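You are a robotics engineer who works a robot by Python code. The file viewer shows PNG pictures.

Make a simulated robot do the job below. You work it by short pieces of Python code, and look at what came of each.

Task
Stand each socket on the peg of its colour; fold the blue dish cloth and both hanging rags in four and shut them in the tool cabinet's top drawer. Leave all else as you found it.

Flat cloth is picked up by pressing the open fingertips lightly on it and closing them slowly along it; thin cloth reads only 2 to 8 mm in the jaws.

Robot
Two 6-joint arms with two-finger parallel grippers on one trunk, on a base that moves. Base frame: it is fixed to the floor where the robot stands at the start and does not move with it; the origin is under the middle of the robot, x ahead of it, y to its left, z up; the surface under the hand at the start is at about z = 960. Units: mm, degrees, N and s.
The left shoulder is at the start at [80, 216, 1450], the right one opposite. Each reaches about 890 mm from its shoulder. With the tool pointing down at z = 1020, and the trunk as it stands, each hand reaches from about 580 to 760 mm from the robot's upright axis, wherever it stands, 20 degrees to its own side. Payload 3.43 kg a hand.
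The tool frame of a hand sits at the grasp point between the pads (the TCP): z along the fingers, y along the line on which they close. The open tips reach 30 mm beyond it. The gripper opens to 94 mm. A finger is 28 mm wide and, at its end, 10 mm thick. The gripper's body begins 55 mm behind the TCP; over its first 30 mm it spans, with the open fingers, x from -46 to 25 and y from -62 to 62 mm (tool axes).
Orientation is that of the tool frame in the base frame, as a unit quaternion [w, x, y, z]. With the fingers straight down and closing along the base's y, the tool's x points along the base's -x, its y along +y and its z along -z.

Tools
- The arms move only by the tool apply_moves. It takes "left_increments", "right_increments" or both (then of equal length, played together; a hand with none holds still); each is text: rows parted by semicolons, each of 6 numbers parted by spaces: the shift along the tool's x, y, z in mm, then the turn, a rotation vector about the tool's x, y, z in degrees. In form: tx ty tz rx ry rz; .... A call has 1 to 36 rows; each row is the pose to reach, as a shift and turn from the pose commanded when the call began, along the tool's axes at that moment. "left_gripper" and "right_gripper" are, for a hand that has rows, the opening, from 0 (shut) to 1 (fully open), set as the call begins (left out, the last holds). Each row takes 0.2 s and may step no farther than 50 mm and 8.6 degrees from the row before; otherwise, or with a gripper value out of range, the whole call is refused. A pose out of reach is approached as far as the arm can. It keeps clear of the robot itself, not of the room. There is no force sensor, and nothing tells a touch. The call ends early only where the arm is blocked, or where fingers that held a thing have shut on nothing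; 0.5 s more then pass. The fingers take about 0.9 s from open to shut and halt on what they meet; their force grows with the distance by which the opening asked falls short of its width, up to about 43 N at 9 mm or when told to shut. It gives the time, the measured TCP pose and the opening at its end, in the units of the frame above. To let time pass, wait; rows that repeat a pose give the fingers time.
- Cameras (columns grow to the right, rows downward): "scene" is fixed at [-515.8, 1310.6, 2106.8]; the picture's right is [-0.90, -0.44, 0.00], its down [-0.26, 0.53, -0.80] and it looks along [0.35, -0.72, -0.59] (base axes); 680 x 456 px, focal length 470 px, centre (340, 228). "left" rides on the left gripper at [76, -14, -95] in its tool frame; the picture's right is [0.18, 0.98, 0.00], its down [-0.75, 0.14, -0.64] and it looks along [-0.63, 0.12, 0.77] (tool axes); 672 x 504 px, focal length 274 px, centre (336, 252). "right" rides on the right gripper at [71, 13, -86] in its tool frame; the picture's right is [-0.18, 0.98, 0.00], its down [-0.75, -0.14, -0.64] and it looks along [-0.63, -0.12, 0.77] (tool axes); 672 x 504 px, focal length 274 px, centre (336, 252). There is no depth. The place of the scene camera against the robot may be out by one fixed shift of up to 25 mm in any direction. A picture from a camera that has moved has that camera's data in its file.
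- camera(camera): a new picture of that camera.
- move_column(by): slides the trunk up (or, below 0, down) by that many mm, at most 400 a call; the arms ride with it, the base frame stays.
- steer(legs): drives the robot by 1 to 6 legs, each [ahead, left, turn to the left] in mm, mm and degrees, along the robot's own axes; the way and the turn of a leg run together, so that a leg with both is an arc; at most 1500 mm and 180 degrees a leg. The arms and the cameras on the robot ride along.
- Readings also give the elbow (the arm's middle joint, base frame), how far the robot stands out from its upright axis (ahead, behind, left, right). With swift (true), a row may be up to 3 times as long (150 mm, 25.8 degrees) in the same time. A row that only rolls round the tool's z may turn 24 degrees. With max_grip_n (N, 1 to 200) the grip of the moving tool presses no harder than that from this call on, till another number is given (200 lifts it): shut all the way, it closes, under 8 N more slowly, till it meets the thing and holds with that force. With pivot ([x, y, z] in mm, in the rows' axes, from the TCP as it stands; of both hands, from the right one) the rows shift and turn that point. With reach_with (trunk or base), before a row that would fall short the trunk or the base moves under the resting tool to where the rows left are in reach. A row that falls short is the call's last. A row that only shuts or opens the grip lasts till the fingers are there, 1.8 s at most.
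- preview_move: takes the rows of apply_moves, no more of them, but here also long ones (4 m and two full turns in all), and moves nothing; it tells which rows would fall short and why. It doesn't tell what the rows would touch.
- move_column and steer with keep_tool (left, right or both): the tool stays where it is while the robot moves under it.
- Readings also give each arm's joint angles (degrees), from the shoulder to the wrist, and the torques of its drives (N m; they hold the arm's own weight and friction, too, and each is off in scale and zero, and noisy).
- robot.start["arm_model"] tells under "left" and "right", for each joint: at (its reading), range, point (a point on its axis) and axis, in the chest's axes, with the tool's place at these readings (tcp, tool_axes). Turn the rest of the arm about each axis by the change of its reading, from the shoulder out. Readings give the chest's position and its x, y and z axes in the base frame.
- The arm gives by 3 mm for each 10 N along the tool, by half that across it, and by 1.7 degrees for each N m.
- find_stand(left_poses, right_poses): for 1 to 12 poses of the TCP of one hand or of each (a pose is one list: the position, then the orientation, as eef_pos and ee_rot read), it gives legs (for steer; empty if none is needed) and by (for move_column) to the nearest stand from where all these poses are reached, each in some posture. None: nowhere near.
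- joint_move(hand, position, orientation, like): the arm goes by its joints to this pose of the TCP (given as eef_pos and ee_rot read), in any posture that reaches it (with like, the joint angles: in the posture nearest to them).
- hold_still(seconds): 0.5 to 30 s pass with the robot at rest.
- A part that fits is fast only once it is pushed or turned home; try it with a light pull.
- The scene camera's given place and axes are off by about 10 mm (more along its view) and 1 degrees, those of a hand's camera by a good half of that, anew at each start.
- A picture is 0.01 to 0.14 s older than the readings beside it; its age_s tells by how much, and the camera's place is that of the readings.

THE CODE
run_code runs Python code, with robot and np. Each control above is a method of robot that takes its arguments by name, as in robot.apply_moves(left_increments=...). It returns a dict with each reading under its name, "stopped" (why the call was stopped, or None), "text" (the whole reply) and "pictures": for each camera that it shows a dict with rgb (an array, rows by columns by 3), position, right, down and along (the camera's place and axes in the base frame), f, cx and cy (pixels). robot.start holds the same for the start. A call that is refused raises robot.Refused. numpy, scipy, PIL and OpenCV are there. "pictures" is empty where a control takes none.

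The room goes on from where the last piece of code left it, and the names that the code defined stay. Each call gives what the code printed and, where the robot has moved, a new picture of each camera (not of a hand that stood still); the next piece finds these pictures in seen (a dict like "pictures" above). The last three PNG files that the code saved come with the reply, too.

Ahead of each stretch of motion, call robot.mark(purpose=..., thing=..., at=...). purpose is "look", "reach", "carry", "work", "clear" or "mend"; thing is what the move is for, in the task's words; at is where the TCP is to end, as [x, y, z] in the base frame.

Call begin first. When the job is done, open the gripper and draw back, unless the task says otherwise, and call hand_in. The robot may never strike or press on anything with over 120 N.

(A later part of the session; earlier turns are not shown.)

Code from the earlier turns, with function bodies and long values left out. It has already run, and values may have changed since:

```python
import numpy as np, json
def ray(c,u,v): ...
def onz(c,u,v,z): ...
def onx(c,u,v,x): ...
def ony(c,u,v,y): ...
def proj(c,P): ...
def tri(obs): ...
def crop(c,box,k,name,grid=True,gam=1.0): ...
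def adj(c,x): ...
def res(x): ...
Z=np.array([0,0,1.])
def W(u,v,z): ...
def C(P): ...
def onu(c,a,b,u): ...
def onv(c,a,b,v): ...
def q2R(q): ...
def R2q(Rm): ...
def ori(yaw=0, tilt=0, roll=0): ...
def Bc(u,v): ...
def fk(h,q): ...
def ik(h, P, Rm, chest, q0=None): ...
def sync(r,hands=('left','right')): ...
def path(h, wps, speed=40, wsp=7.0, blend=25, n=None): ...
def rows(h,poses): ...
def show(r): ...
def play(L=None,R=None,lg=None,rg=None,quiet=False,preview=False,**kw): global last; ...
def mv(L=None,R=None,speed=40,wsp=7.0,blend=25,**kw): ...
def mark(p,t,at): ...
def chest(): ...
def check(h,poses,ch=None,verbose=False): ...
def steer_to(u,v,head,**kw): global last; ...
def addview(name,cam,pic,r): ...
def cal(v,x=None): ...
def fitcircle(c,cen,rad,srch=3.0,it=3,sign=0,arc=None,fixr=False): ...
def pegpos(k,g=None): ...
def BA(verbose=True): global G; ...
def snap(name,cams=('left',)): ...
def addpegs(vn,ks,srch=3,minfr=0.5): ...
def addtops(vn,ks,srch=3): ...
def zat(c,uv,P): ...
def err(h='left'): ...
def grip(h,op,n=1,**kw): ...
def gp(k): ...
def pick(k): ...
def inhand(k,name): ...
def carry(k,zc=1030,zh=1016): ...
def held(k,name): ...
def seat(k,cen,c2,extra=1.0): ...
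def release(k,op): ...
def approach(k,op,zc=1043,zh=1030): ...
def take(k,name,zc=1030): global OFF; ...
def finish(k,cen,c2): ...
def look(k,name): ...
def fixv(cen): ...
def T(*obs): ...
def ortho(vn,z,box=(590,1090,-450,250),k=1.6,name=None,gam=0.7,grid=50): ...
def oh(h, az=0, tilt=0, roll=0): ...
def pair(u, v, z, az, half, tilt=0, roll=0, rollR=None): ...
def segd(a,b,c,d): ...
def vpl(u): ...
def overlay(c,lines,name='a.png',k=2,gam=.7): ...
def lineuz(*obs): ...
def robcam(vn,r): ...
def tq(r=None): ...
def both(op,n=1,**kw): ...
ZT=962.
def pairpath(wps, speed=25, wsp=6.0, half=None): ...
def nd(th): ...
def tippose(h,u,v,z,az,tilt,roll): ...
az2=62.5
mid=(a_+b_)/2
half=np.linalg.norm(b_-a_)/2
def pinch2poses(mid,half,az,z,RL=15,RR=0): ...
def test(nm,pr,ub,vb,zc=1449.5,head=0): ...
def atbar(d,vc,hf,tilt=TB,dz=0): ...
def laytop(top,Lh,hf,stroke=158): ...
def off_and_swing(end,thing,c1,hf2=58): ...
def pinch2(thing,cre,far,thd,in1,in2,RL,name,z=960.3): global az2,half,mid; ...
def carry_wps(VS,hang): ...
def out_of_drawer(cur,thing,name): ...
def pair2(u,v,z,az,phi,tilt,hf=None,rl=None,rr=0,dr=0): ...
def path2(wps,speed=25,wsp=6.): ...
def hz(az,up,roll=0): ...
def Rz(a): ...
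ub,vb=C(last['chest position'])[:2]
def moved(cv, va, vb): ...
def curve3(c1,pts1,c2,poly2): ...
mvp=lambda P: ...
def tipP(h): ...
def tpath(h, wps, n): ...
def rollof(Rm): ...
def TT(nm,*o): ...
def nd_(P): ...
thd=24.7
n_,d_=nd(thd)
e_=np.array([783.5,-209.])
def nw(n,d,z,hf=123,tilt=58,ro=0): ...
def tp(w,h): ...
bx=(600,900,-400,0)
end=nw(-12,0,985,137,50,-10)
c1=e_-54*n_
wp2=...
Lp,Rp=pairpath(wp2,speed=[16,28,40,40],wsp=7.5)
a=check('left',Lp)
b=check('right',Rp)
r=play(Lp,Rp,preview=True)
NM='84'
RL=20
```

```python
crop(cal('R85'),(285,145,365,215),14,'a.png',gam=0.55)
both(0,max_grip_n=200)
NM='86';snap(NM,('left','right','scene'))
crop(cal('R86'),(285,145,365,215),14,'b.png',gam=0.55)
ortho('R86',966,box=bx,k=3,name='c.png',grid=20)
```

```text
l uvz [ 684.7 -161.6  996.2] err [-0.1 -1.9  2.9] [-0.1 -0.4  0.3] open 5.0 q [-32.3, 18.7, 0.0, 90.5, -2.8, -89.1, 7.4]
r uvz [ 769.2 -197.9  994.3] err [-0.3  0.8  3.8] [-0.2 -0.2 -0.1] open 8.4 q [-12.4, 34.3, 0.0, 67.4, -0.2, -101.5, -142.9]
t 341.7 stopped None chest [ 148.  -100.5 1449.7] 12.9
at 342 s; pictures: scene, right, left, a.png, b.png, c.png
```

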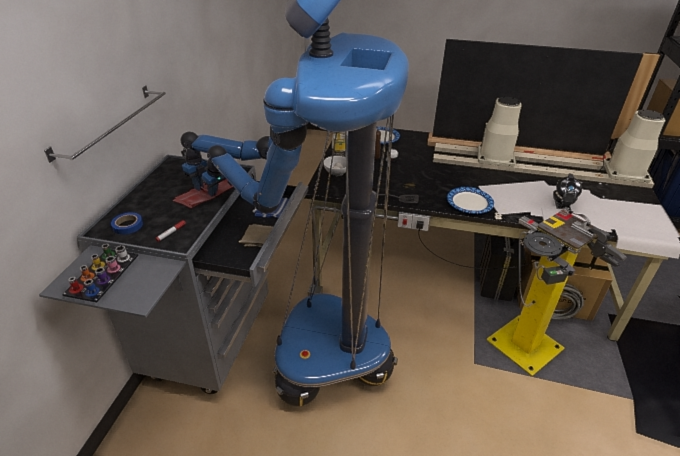

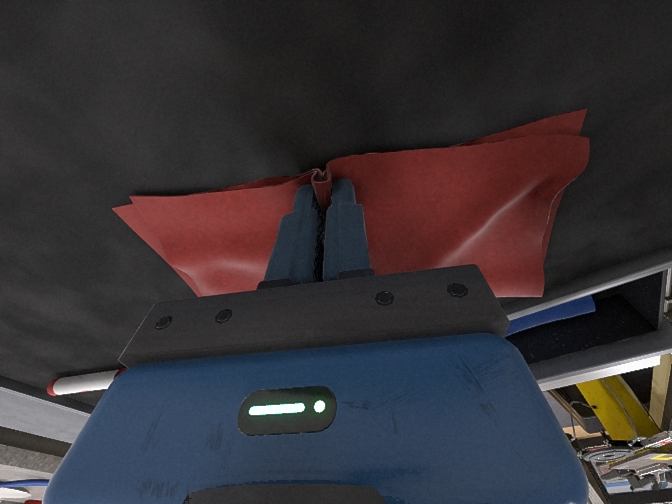

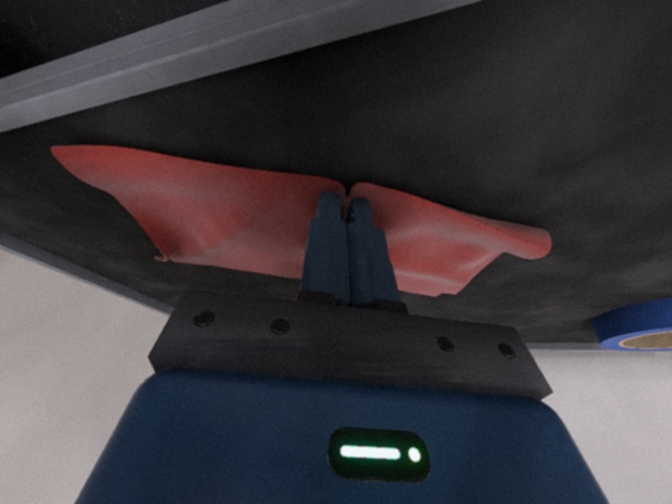

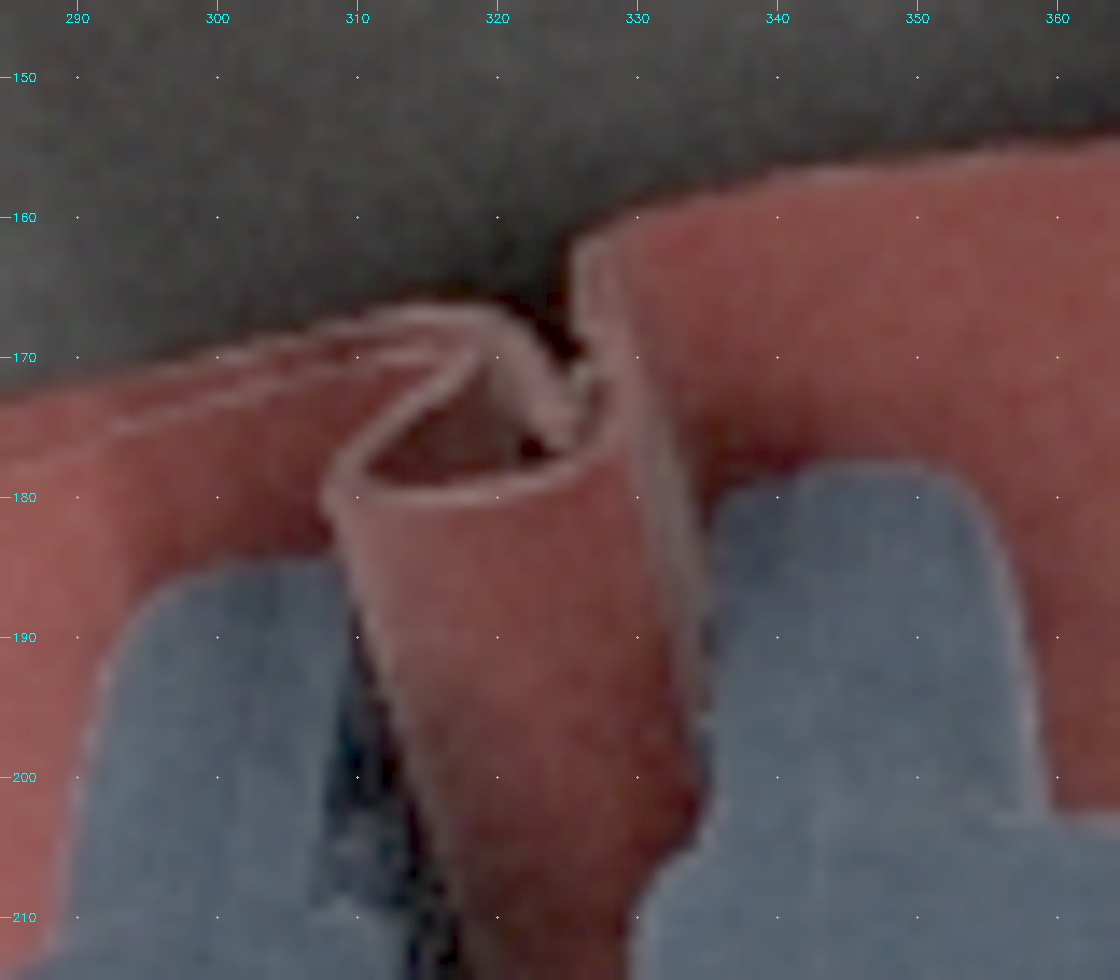

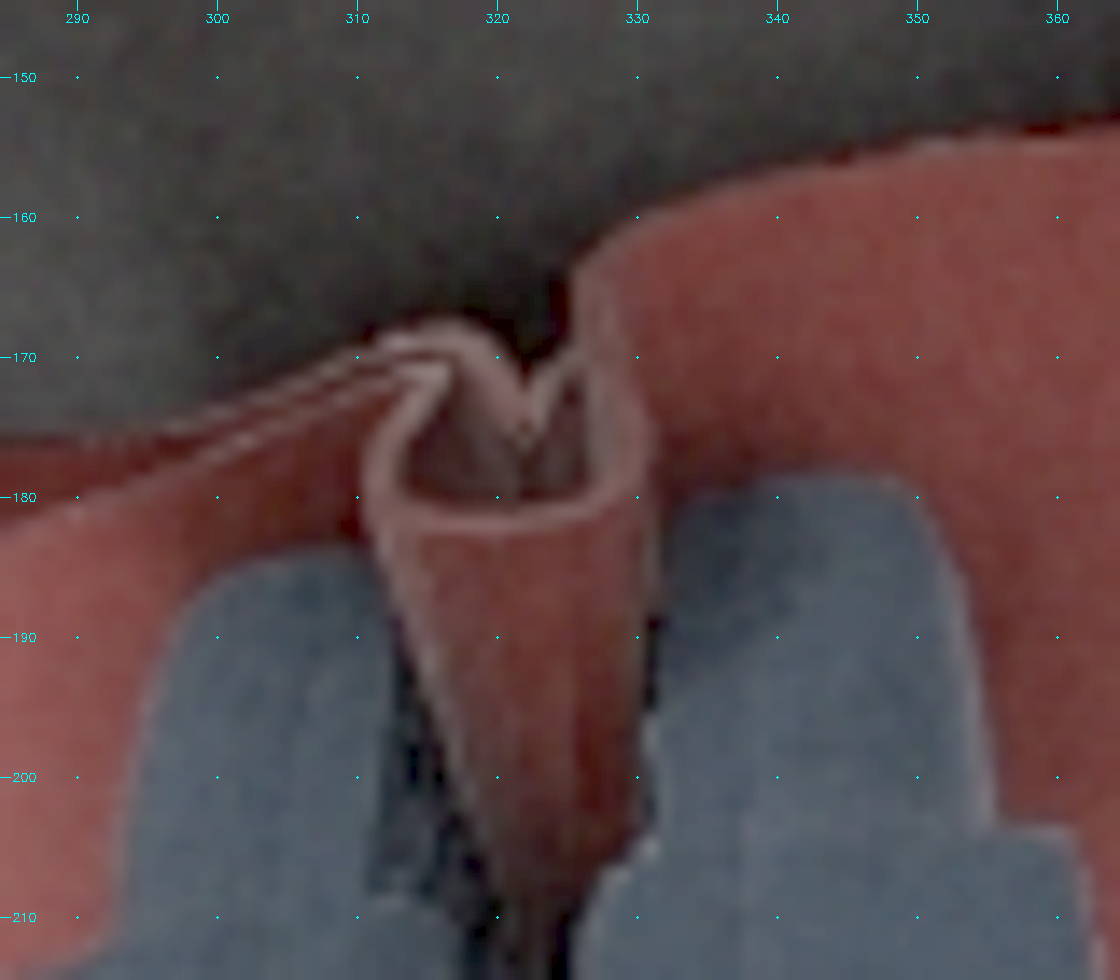

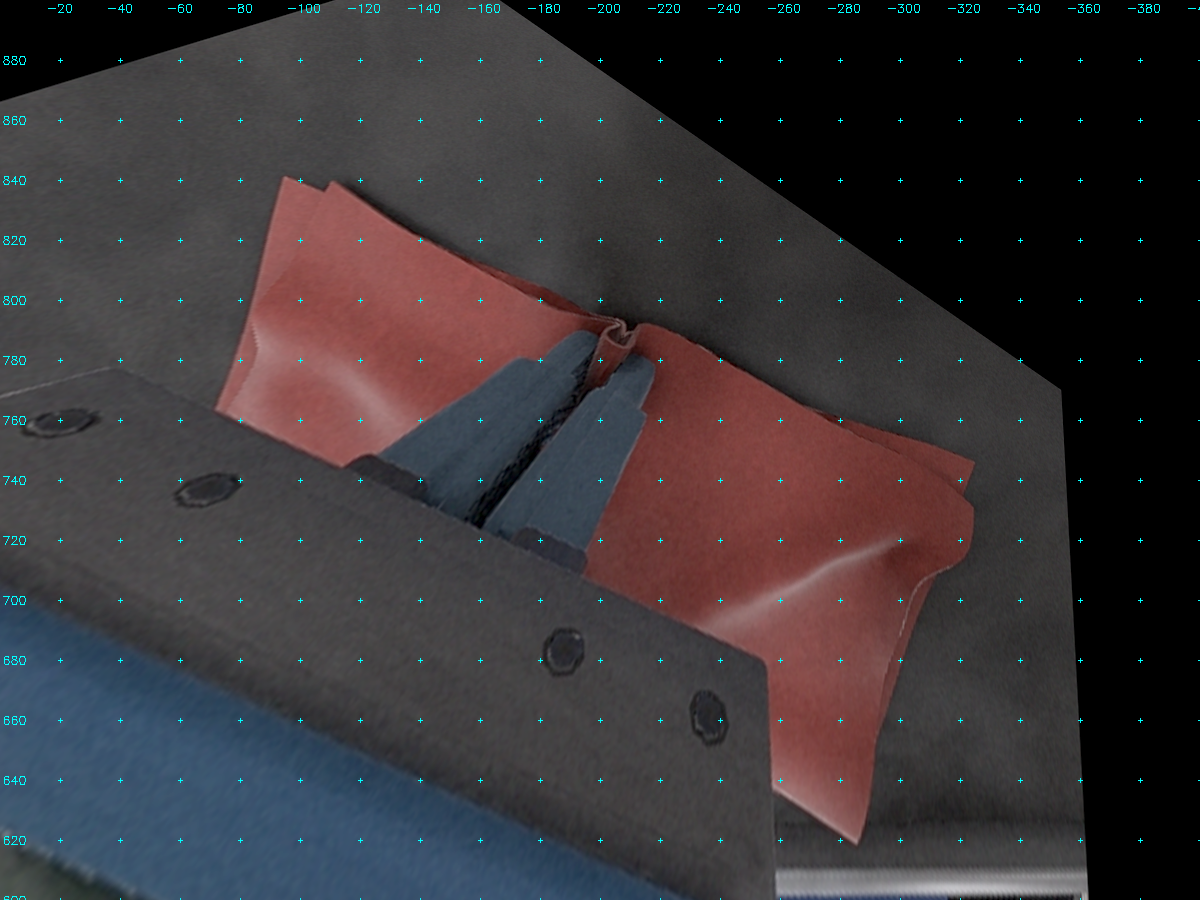

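```python
r=robot.hold_still(seconds=1.0);last=r;show(r)
NM='87';snap(NM,('left','right'))
crop(cal('R87'),(285,145,365,215),14,'b.png',gam=0.55)
```

```text
l uvz [ 684.7 -161.6  996.2] err [-0.1 -1.9  2.9] [-0.1 -0.4  0.3] open 5.0 q [-32.3, 18.7, 0.0, 90.6, -2.8, -89.1, 7.4]
r uvz [ 769.2 -197.8  994.3] err [-0.3  0.9  3.8] [-0.2 -0.2 -0.1] open 8.4 q [-12.4, 34.3, 0.0, 67.3, -0.2, -101.6, -142.9]
t 342.7 stopped None chest [ 148.  -100.5 1449.6] 12.9
at 343 s; pictures: scene, b.png
```

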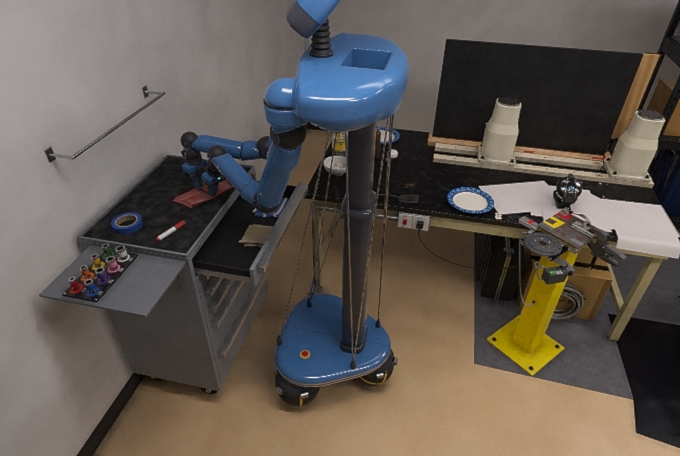

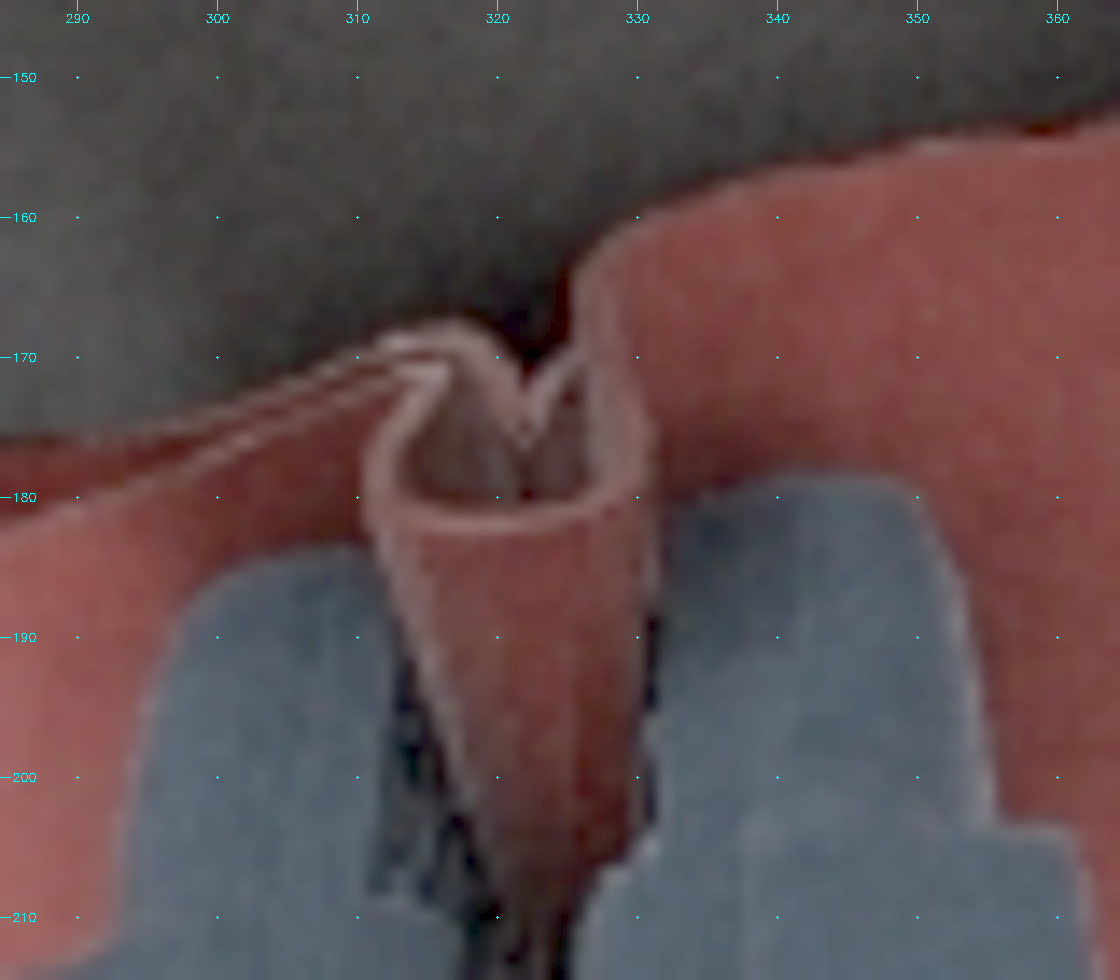

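```python
st=(*mid,960.5,az2,half,0,RL,0);s1=(*mid,1002,az2,half,2,RL,0)
Lp,Rp=pairpath([st,s1],speed=11)
Lp=[(p+Z*13.4*np.sin(np.radians(RL)),r_) for p,r_ in Lp]
mark('carry','red rag',Lp[-1][0]);play(Lp,Rp)
NM='88';snap(NM,('left','right','scene'))
crop(cal('R88'),(250,120,400,240),8,'a.png',gam=0.55);crop(cal('L88'),(260,120,420,240),7,'b.png',gam=0.55)
```

```text
l uvz [ 685.5 -161.5 1035.6] err [ 1.2 -0.9  0.8] [-0.1 -0.   0.2] open 5.0 q [-33.2, 20.6, 0.0, 95.1, -4.8, -96.1, 6.9]
r uvz [ 768.5 -198.5 1030.5] err [-0.6  1.2 -1.5] [0.1 0.2 0.1] open 5.0 q [-11.6, 34.2, 0.0, 74.2, 1.8, -107.3, -143.2]
t 344.0 stopped None chest [ 150.1 -100.2 1449.6] 12.9
at 344 s; pictures: scene, right, left, a.png, b.png
```

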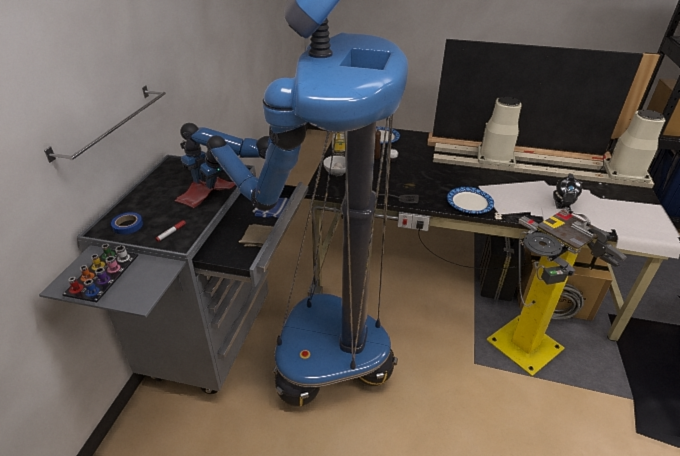

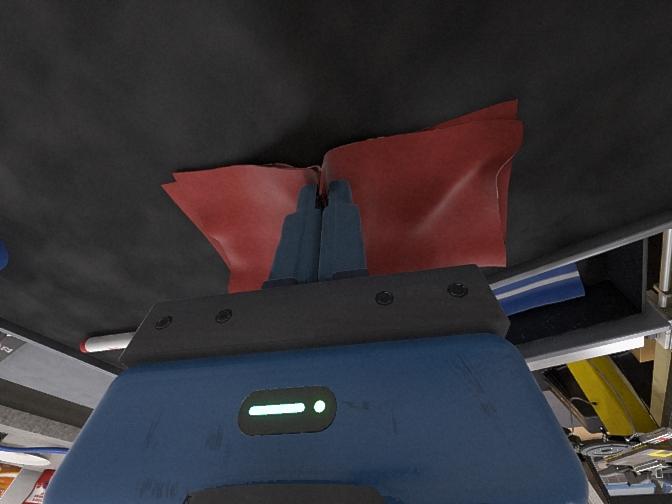

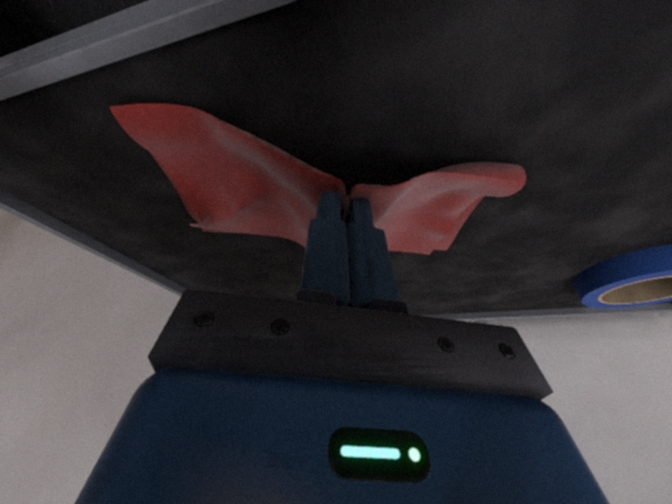

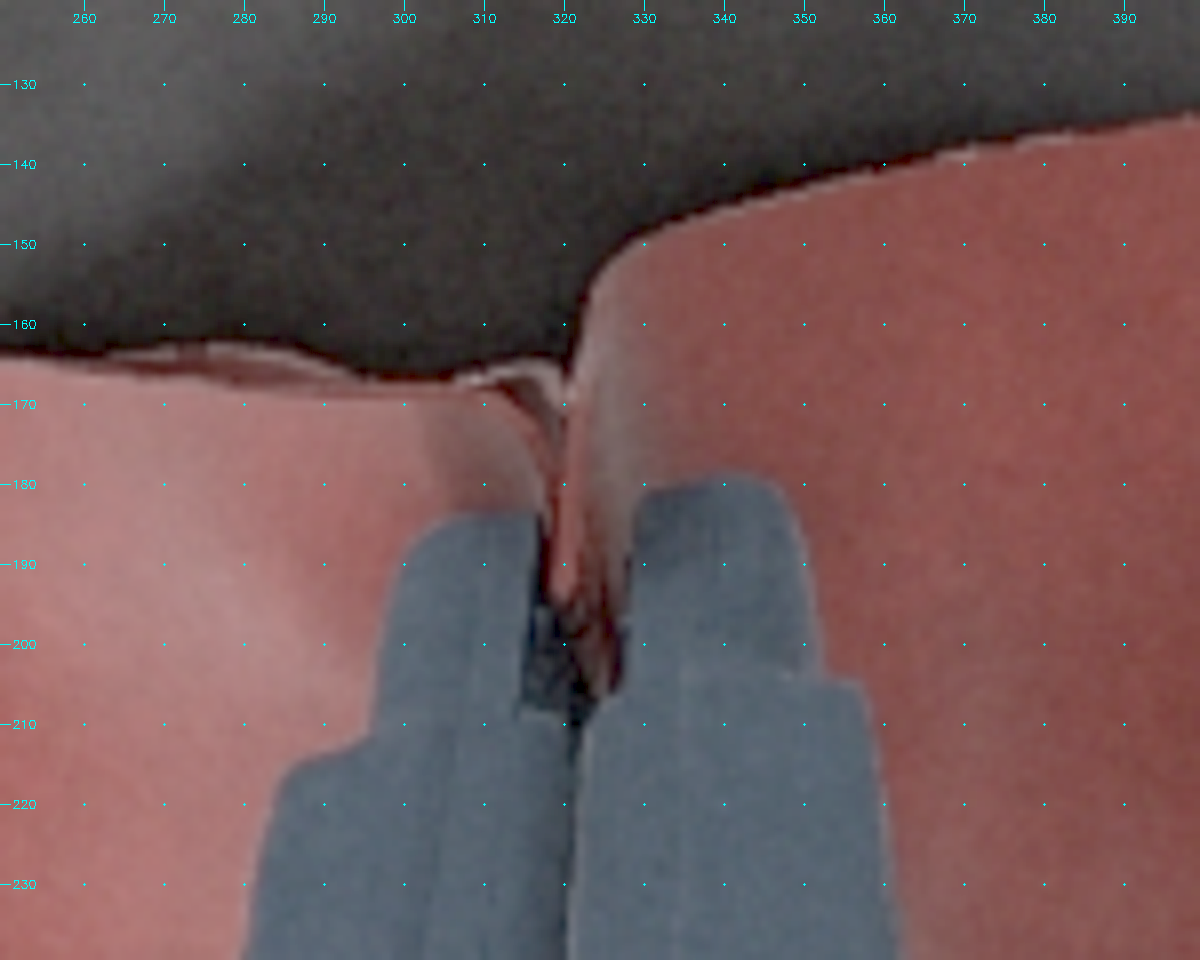

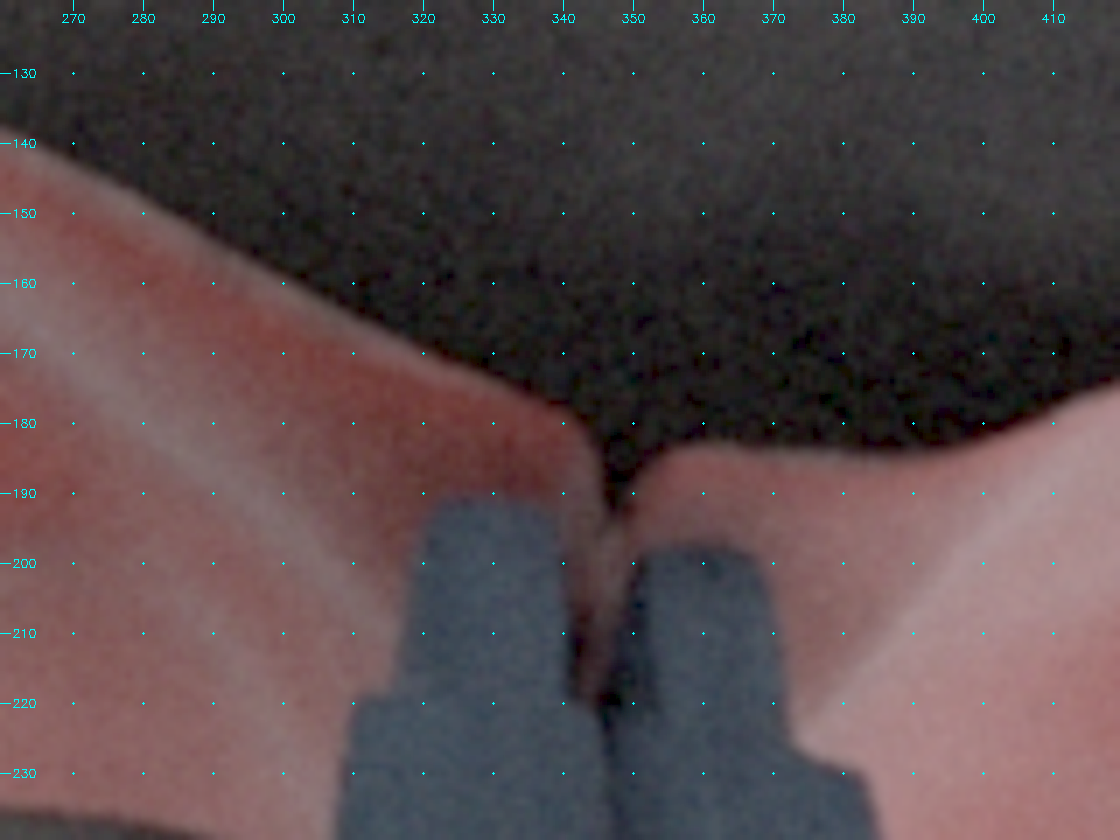

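```python
dzL=13.4*np.sin(np.radians(RL))
def pp(wp,speed):
    Lp,Rp=pairpath(wp,speed=speed);return [(p+Z*dzL,r_) for p,r_ in Lp],Rp
zc=1118
A_=[s1,(mid[0]-4,mid[1]+3,zc-40,az2-12,half,13,RL,0),(705,mid[1]+45,zc+2,28,half,24,RL,0),(650,-40,zc,0,half,28,RL,0)]
Lp,Rp=pp(A_,[16,22,26]);a=check('left',Lp);b=check('right',Rp);assert max(a,b)<1.5
for k in (4,8,12,len(Lp)-1): test(str(k),{'left':Lp[k],'right':Rp[k]},ub,vb)
r=play(Lp,Rp,preview=True);assert 'every row' in r['text']
mark('carry','red rag',Lp[-1][0]);play(Lp,Rp)
NM='89';snap(NM,('left','right','scene'))
crop(cal('R89'),(180,40,520,300),3,'a.png',gam=0.6);crop(cal('L89'),(160,40,500,300),3,'b.png',gam=0.6);crop(cal('S89'),(160,140,260,230),10,'c.png',gam=0.6)
```

```text
left n 15 worst 0.0 min [ -34.9    8.1    0.    97.   -12.  -109.7  -78.1] max [ -6.1  23.3   0.  132.3  18.2 -98.5   3.7]
right n 15 worst 0.0 min [ -37.1   17.9    0.    78.2  -18.  -114.5 -140.9] max [  -8.2   33.5    0.   120.    10.6 -109.1  -63.6]
4 | l e0 q[-35, 23, 104, -12, -106, -10] | r e0 q[-8, 31, 92, 10, -114, -130] | arms 114 rods 178 wrists [[600, -143, 1296], [729, -244, 1305]]
8 | l e0 q[-30, 19, 117, -10, -108, -36] | r e0 q[-12, 25, 109, 8, -113, -106] | arms 122 rods 173 wrists [[574, -87, 1321], [658, -227, 1330]]
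12 | l e0 q[-16, 11, 129, 7, -108, -64] | r e0 q[-27, 19, 119, -8, -112, -79] | arms 122 rods 173 wrists [[552, 23, 1321], [577, -139, 1329]]
14 | l e0 q[-6, 8, 132, 18, -110, -78] | r e0 q[-37, 18, 119, -18, -113, -64] | arms 122 rods 152 wrists [[546, 82, 1318], [540, -81, 1326]]
every row is in reach
l uvz [ 635.9   10.  1148.1] err [-0.9 -1.8  0.6] [ 0.1 -0.3 -0.1] open 5.0 q [-6.4, 8.0, 0.0, 132.7, 17.9, -109.6, -78.0]
r uvz [ 635.9  -80.7 1144.2] err [ 0.   0.8 -0.3] [ 0.2 -0.4 -0.4] open 4.8 q [-37.3, 17.8, 0.0, 119.6, -18.2, -113.2, -63.2]
t 347.5 stopped None chest [ 149.9 -100.7 1449.6] 12.9
at 349 s; pictures: scene, right, left, a.png, b.png, c.png
```

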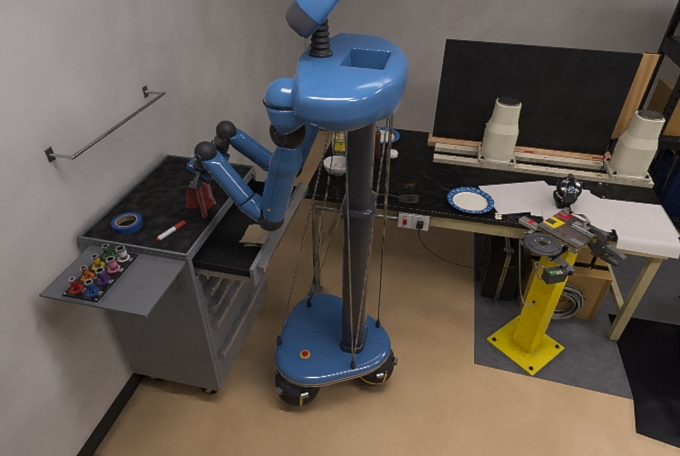

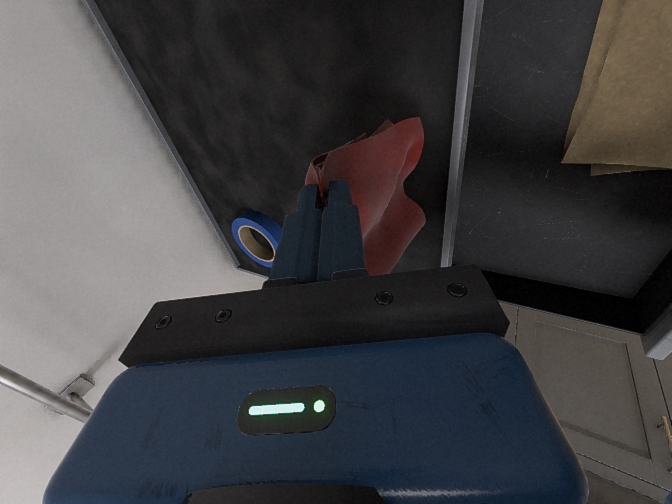

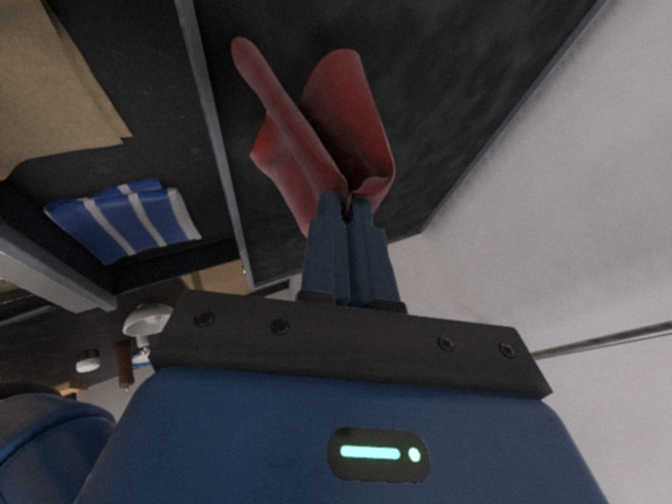

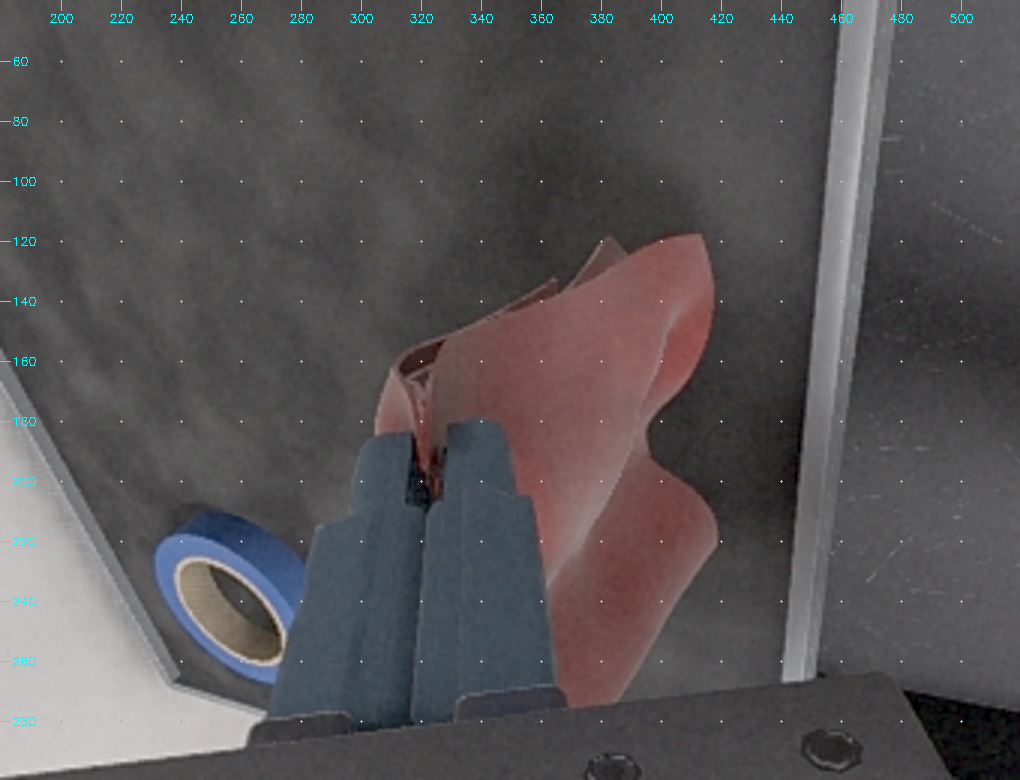

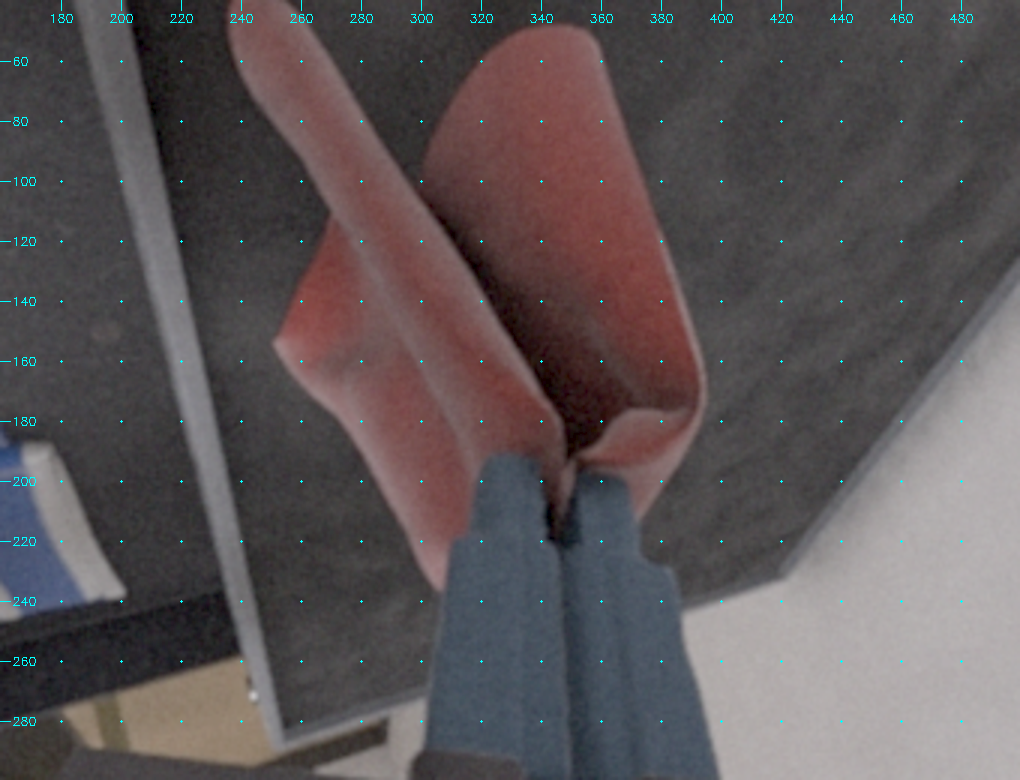

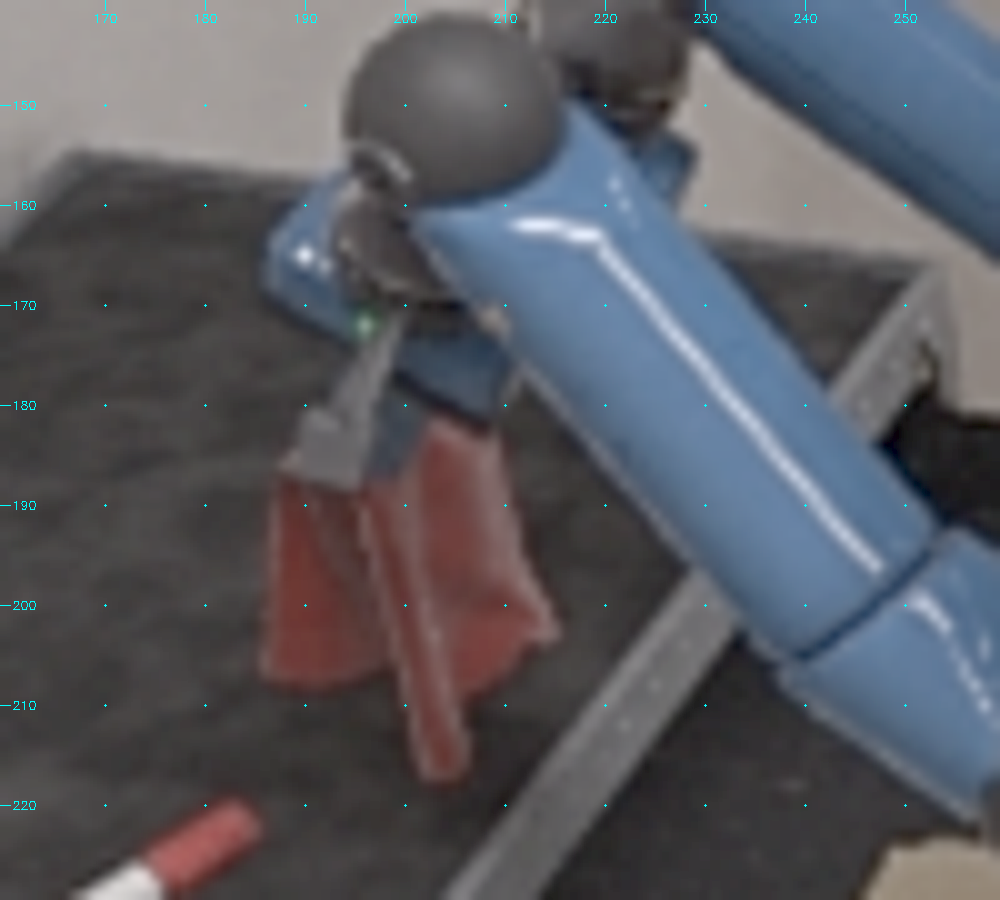

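```python
G0=(tipP('left')+tipP('right'))/2;print(C(G0))
TT('nearL',('L89',243,37),('S89',204,217.5))
TT('farL',('L89',355,49),('S89',186,207))
TT('farL2',('L89',325,57),('S89',193,208))
TT('nearR',('R89',413,118),('S89',215,203))
TT('nearR',('R89',413,118),('L89',251,154))
TT('bump',('R89',418,220),('L89',243,60))
for px in ((413,118),(383,119),(365,133)):
    print(px,[C(onz(cal('R89'),*px,z)).tolist() for z in (985,1000,1015)])
ortho('R89',856,box=(360,620,-60,220),k=3,name='a.png',grid=20)
```

```text
[ 650.   -40.  1120.3]
nearL [635.9  24.2 983.2] [-1.7  1.6 -0.4  0.1] dist 152 {'L': [241.0, 39.0], 'R': [419.0, 226.0], 'S': [204.0, 218.0]}
farL [ 692.3   42.2 1037.3] [ 0.2 -0.   0.   0. ] dist 124 {'L': [355.0, 49.0], 'R': [354.0, 259.0], 'S': [186.0, 207.0]}
farL2 [ 671.6   34.7 1031.6] [-5.6  1.7 -1.  -0.1] dist 118 {'L': [319.0, 59.0], 'R': [373.0, 254.0], 'S': [192.0, 208.0]}
nearR [641.2 -87.4 980.3] [ 2.6 -1.1 -0.6 -0.1] dist 148 {'L': [259.0, 162.0], 'R': [416.0, 117.0], 'S': [214.0, 203.0]}
nearR [640.7 -84.4 972.8] [ 5.7 -0.3  5.   0.4] dist 154 {'L': [256.0, 154.0], 'R': [419.0, 118.0], 'S': [215.0, 205.0]}
bump [635.1  13.3 988. ] [0.6 0.  0.9 0.1] dist 143 {'L': [244.0, 60.0], 'R': [419.0, 220.0], 'S': [205.0, 215.0]}
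(413, 118) [[642.0919822770841, -87.97010913218983, 985.0], [637.5429530281236, -92.43182201020986, 1000.0], [632.9939237791632, -96.89353488822994, 1015.0]]
(383, 119) [[669.0388447768643, -88.07902007520532, 985.0], [662.8425302398731, -92.53407513196191, 1000.0], [656.6462157028817, -96.98913018871846, 1015.0]]
(365, 133) [[688.0989838439828, -76.14401713720477, 985.0], [680.7375063247207, -81.3286693688656, 1000.0], [673.3760288054585, -86.5133216005264, 1015.0]]
at 349 s; pictures: a.png
```

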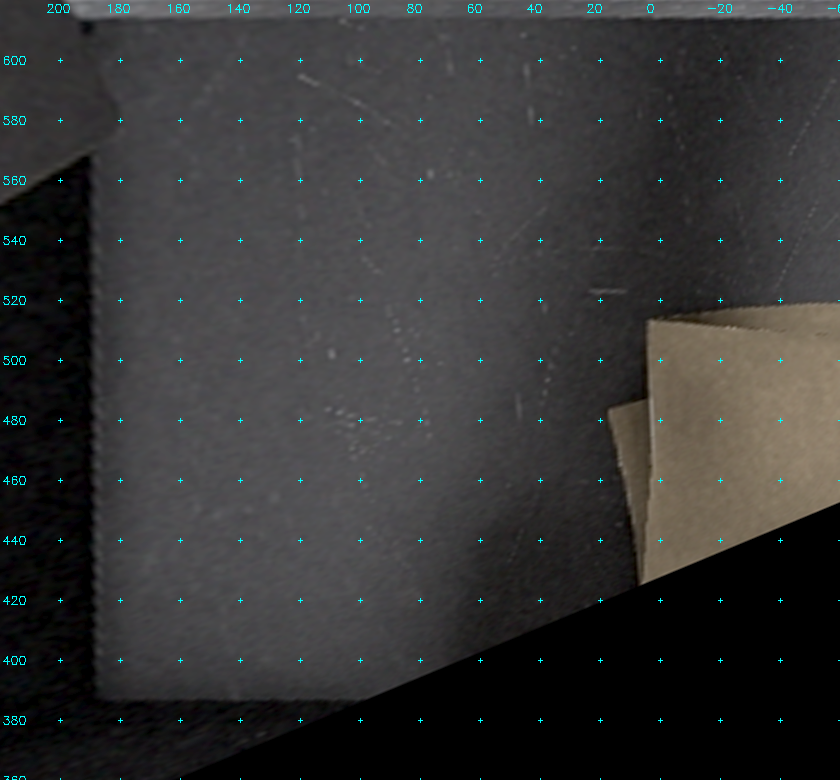

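```python
VS=92
def dw(u,z,t,v=VS): return (u,v,z,0,half,t,RL,0)
B_=[dw(650,zc,28,75),dw(595,zc,30,86),dw(560,zc-18,28),dw(553,1050,20),dw(562,1014,13),dw(580,1001,10),dw(572,976,9),dw(545,958,9),dw(503,942,9),dw(468,920,8),dw(437,891,5),dw(419,871,3)]
for w in B_: test(str(np.round(w[:3])),pair(*w),150,15)
```

```text
[ 650   75 1118] | l e0 q[-6, 8, 132, 18, -109, -78] | r e0 q[-37, 18, 120, -18, -113, -64] | arms 123 rods 152 wrists [[546, 197, 1313], [540, 34, 1326]]
[ 595   86 1118] | l e0 q[-5, -2, 142, 18, -108, -79] | r e1 q[-45, 12, 127, -23, -115, -60] | arms 123 rods 117 wrists [[485, 208, 1309], [477, 44, 1321]]
[ 560   92 1100] | l e0 q[-4, -8, 146, 19, -107, -80] | r e4 q[-49, 8, 129, -23, -115, -55] | arms 123 rods 102 wrists [[456, 214, 1295], [448, 49, 1304]]
[ 553   92 1050] | l e0 q[-4, -9, 138, 20, -107, -80] | r e0 q[-46, 7, 123, -16, -115, -53] | arms 123 rods 105 wrists [[478, 214, 1258], [473, 51, 1271]]
[ 562   92 1014] | l e0 q[-3, -6, 130, 20, -108, -80] | r e0 q[-42, 9, 115, -9, -114, -53] | arms 123 rods 113 wrists [[512, 214, 1229], [509, 51, 1243]]
[ 580   92 1001] | l e0 q[-3, -2, 124, 21, -109, -80] | r e0 q[-39, 11, 110, -7, -113, -54] | arms 123 rods 124 wrists [[542, 214, 1219], [539, 51, 1232]]
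[572  92 976] | l e0 q[-3, -5, 121, 20, -105, -81] | r e0 q[-39, 9, 107, -6, -110, -53] | arms 123 rods 118 wrists [[538, 214, 1194], [535, 51, 1208]]
[545  92 958] | l e0 q[-3, -10, 123, 20, -102, -82] | r e0 q[-42, 5, 109, -6, -108, -50] | arms 123 rods 108 wrists [[511, 214, 1176], [508, 51, 1190]]
[503  92 942] | l e0 q[-4, -17, 126, 20, -98, -83] | r e0 q[-47, 0, 112, -7, -106, -46] | arms 123 rods 102 wrists [[469, 214, 1160], [466, 51, 1174]]
[468  92 920] | l e0 q[-5, -23, 126, 19, -93, -84] | r e0 q[-51, -4, 113, -6, -104, -41] | arms 123 rods 98 wrists [[437, 214, 1139], [435, 51, 1153]]
[437  92 891] | l e0 q[-5, -27, 124, 19, -90, -85] | r e0 q[-53, -6, 110, -4, -101, -38] | arms 123 rods 95 wrists [[418, 214, 1111], [417, 51, 1125]]
[419  92 871] | l e0 q[-5, -28, 121, 20, -88, -85] | r e0 q[-55, -8, 108, -2, -99, -36] | arms 123 rods 92 wrists [[408, 214, 1092], [407, 51, 1106]]
at 349 s; pictures: none, as the robot has not moved
```

```python
mark('carry','red rag',W(650,95,zc+25))
steer_to(142,35,12.9)
ub,vb=C(last['chest position'])[:2]
tl,tr=tipP('left')-Z*dzL,tipP('right');m=C((tl+tr)/2);print(m,np.linalg.norm(tl-tr)/2)
B_=[dw(m[0],m[2],28,m[1]),dw(595,zc,32),dw(560,zc-18,31),dw(553,1050,22),dw(562,1014,14),dw(580,1001,10)]
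Lp,Rp=pp(B_,[26,22,22,18,12]);a=check('left',Lp);b=check('right',Rp);assert max(a,b)<1.5
r=play(Lp,Rp,preview=True);assert 'every row' in r['text']
mark('carry','red rag',Lp[-1][0]);play(Lp,Rp)
NM='90';snap(NM,('left','right','scene'))
crop(cal('R90'),(180,40,520,300),3,'a.png',gam=0.6);crop(cal('L90'),(160,0,500,300),3,'b.png',gam=0.6);crop(cal('S90'),(160,190,280,290),9,'c.png',gam=0.6)
```

```text
l uvz [ 628.5  148.  1147.9] err [0. 0. 0.] [0. 0. 0.] open 5.0 q [-6.5, 8.0, 0.0, 132.6, 17.8, -109.6, -78.0]
r uvz [ 628.4   57.4 1143.8] err [0. 0. 0.] [0. 0. 0.] open 4.8 q [-37.2, 17.8, 0.0, 119.6, -18.1, -113.1, -63.3]
t 351.3 stopped None chest [ 142.    38.2 1449.6] 13.1
[ 642.2   97.6 1117.9] 40.22082130993153
left n 10 worst 0.0 min [  -9.8   -8.4    0.   122.4   15.4 -108.3  -77.9] max [  -7.1    3.5    0.   143.8   19.7 -103.6  -76.2]
right n 10 worst 0.0 min [ -45.4    5.     0.   111.1  -23.3 -113.3  -62.7] max [ -35.7   14.1    0.   130.4   -6.3 -112.9  -55.5]
every row is in reach
l uvz [ 576.3  142.2 1033. ] err [ 1.2 -1.6 -0.3] [-0.  0.  0.] open 4.8 q [-7.0, -0.5, 0.0, 122.4, 19.8, -108.4, -76.3]
r uvz [ 575.1   48.5 1030.8] err [ 0.3 -1.9  0.3] [0.3 0.  0.2] open 4.8 q [-35.6, 10.0, 0.0, 111.4, -6.1, -112.9, -57.3]
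t 354.4 stopped None chest [ 142.8   36.2 1449.6] 13.1
at 355 s; pictures: scene, right, left, a.png, b.png, c.png
```

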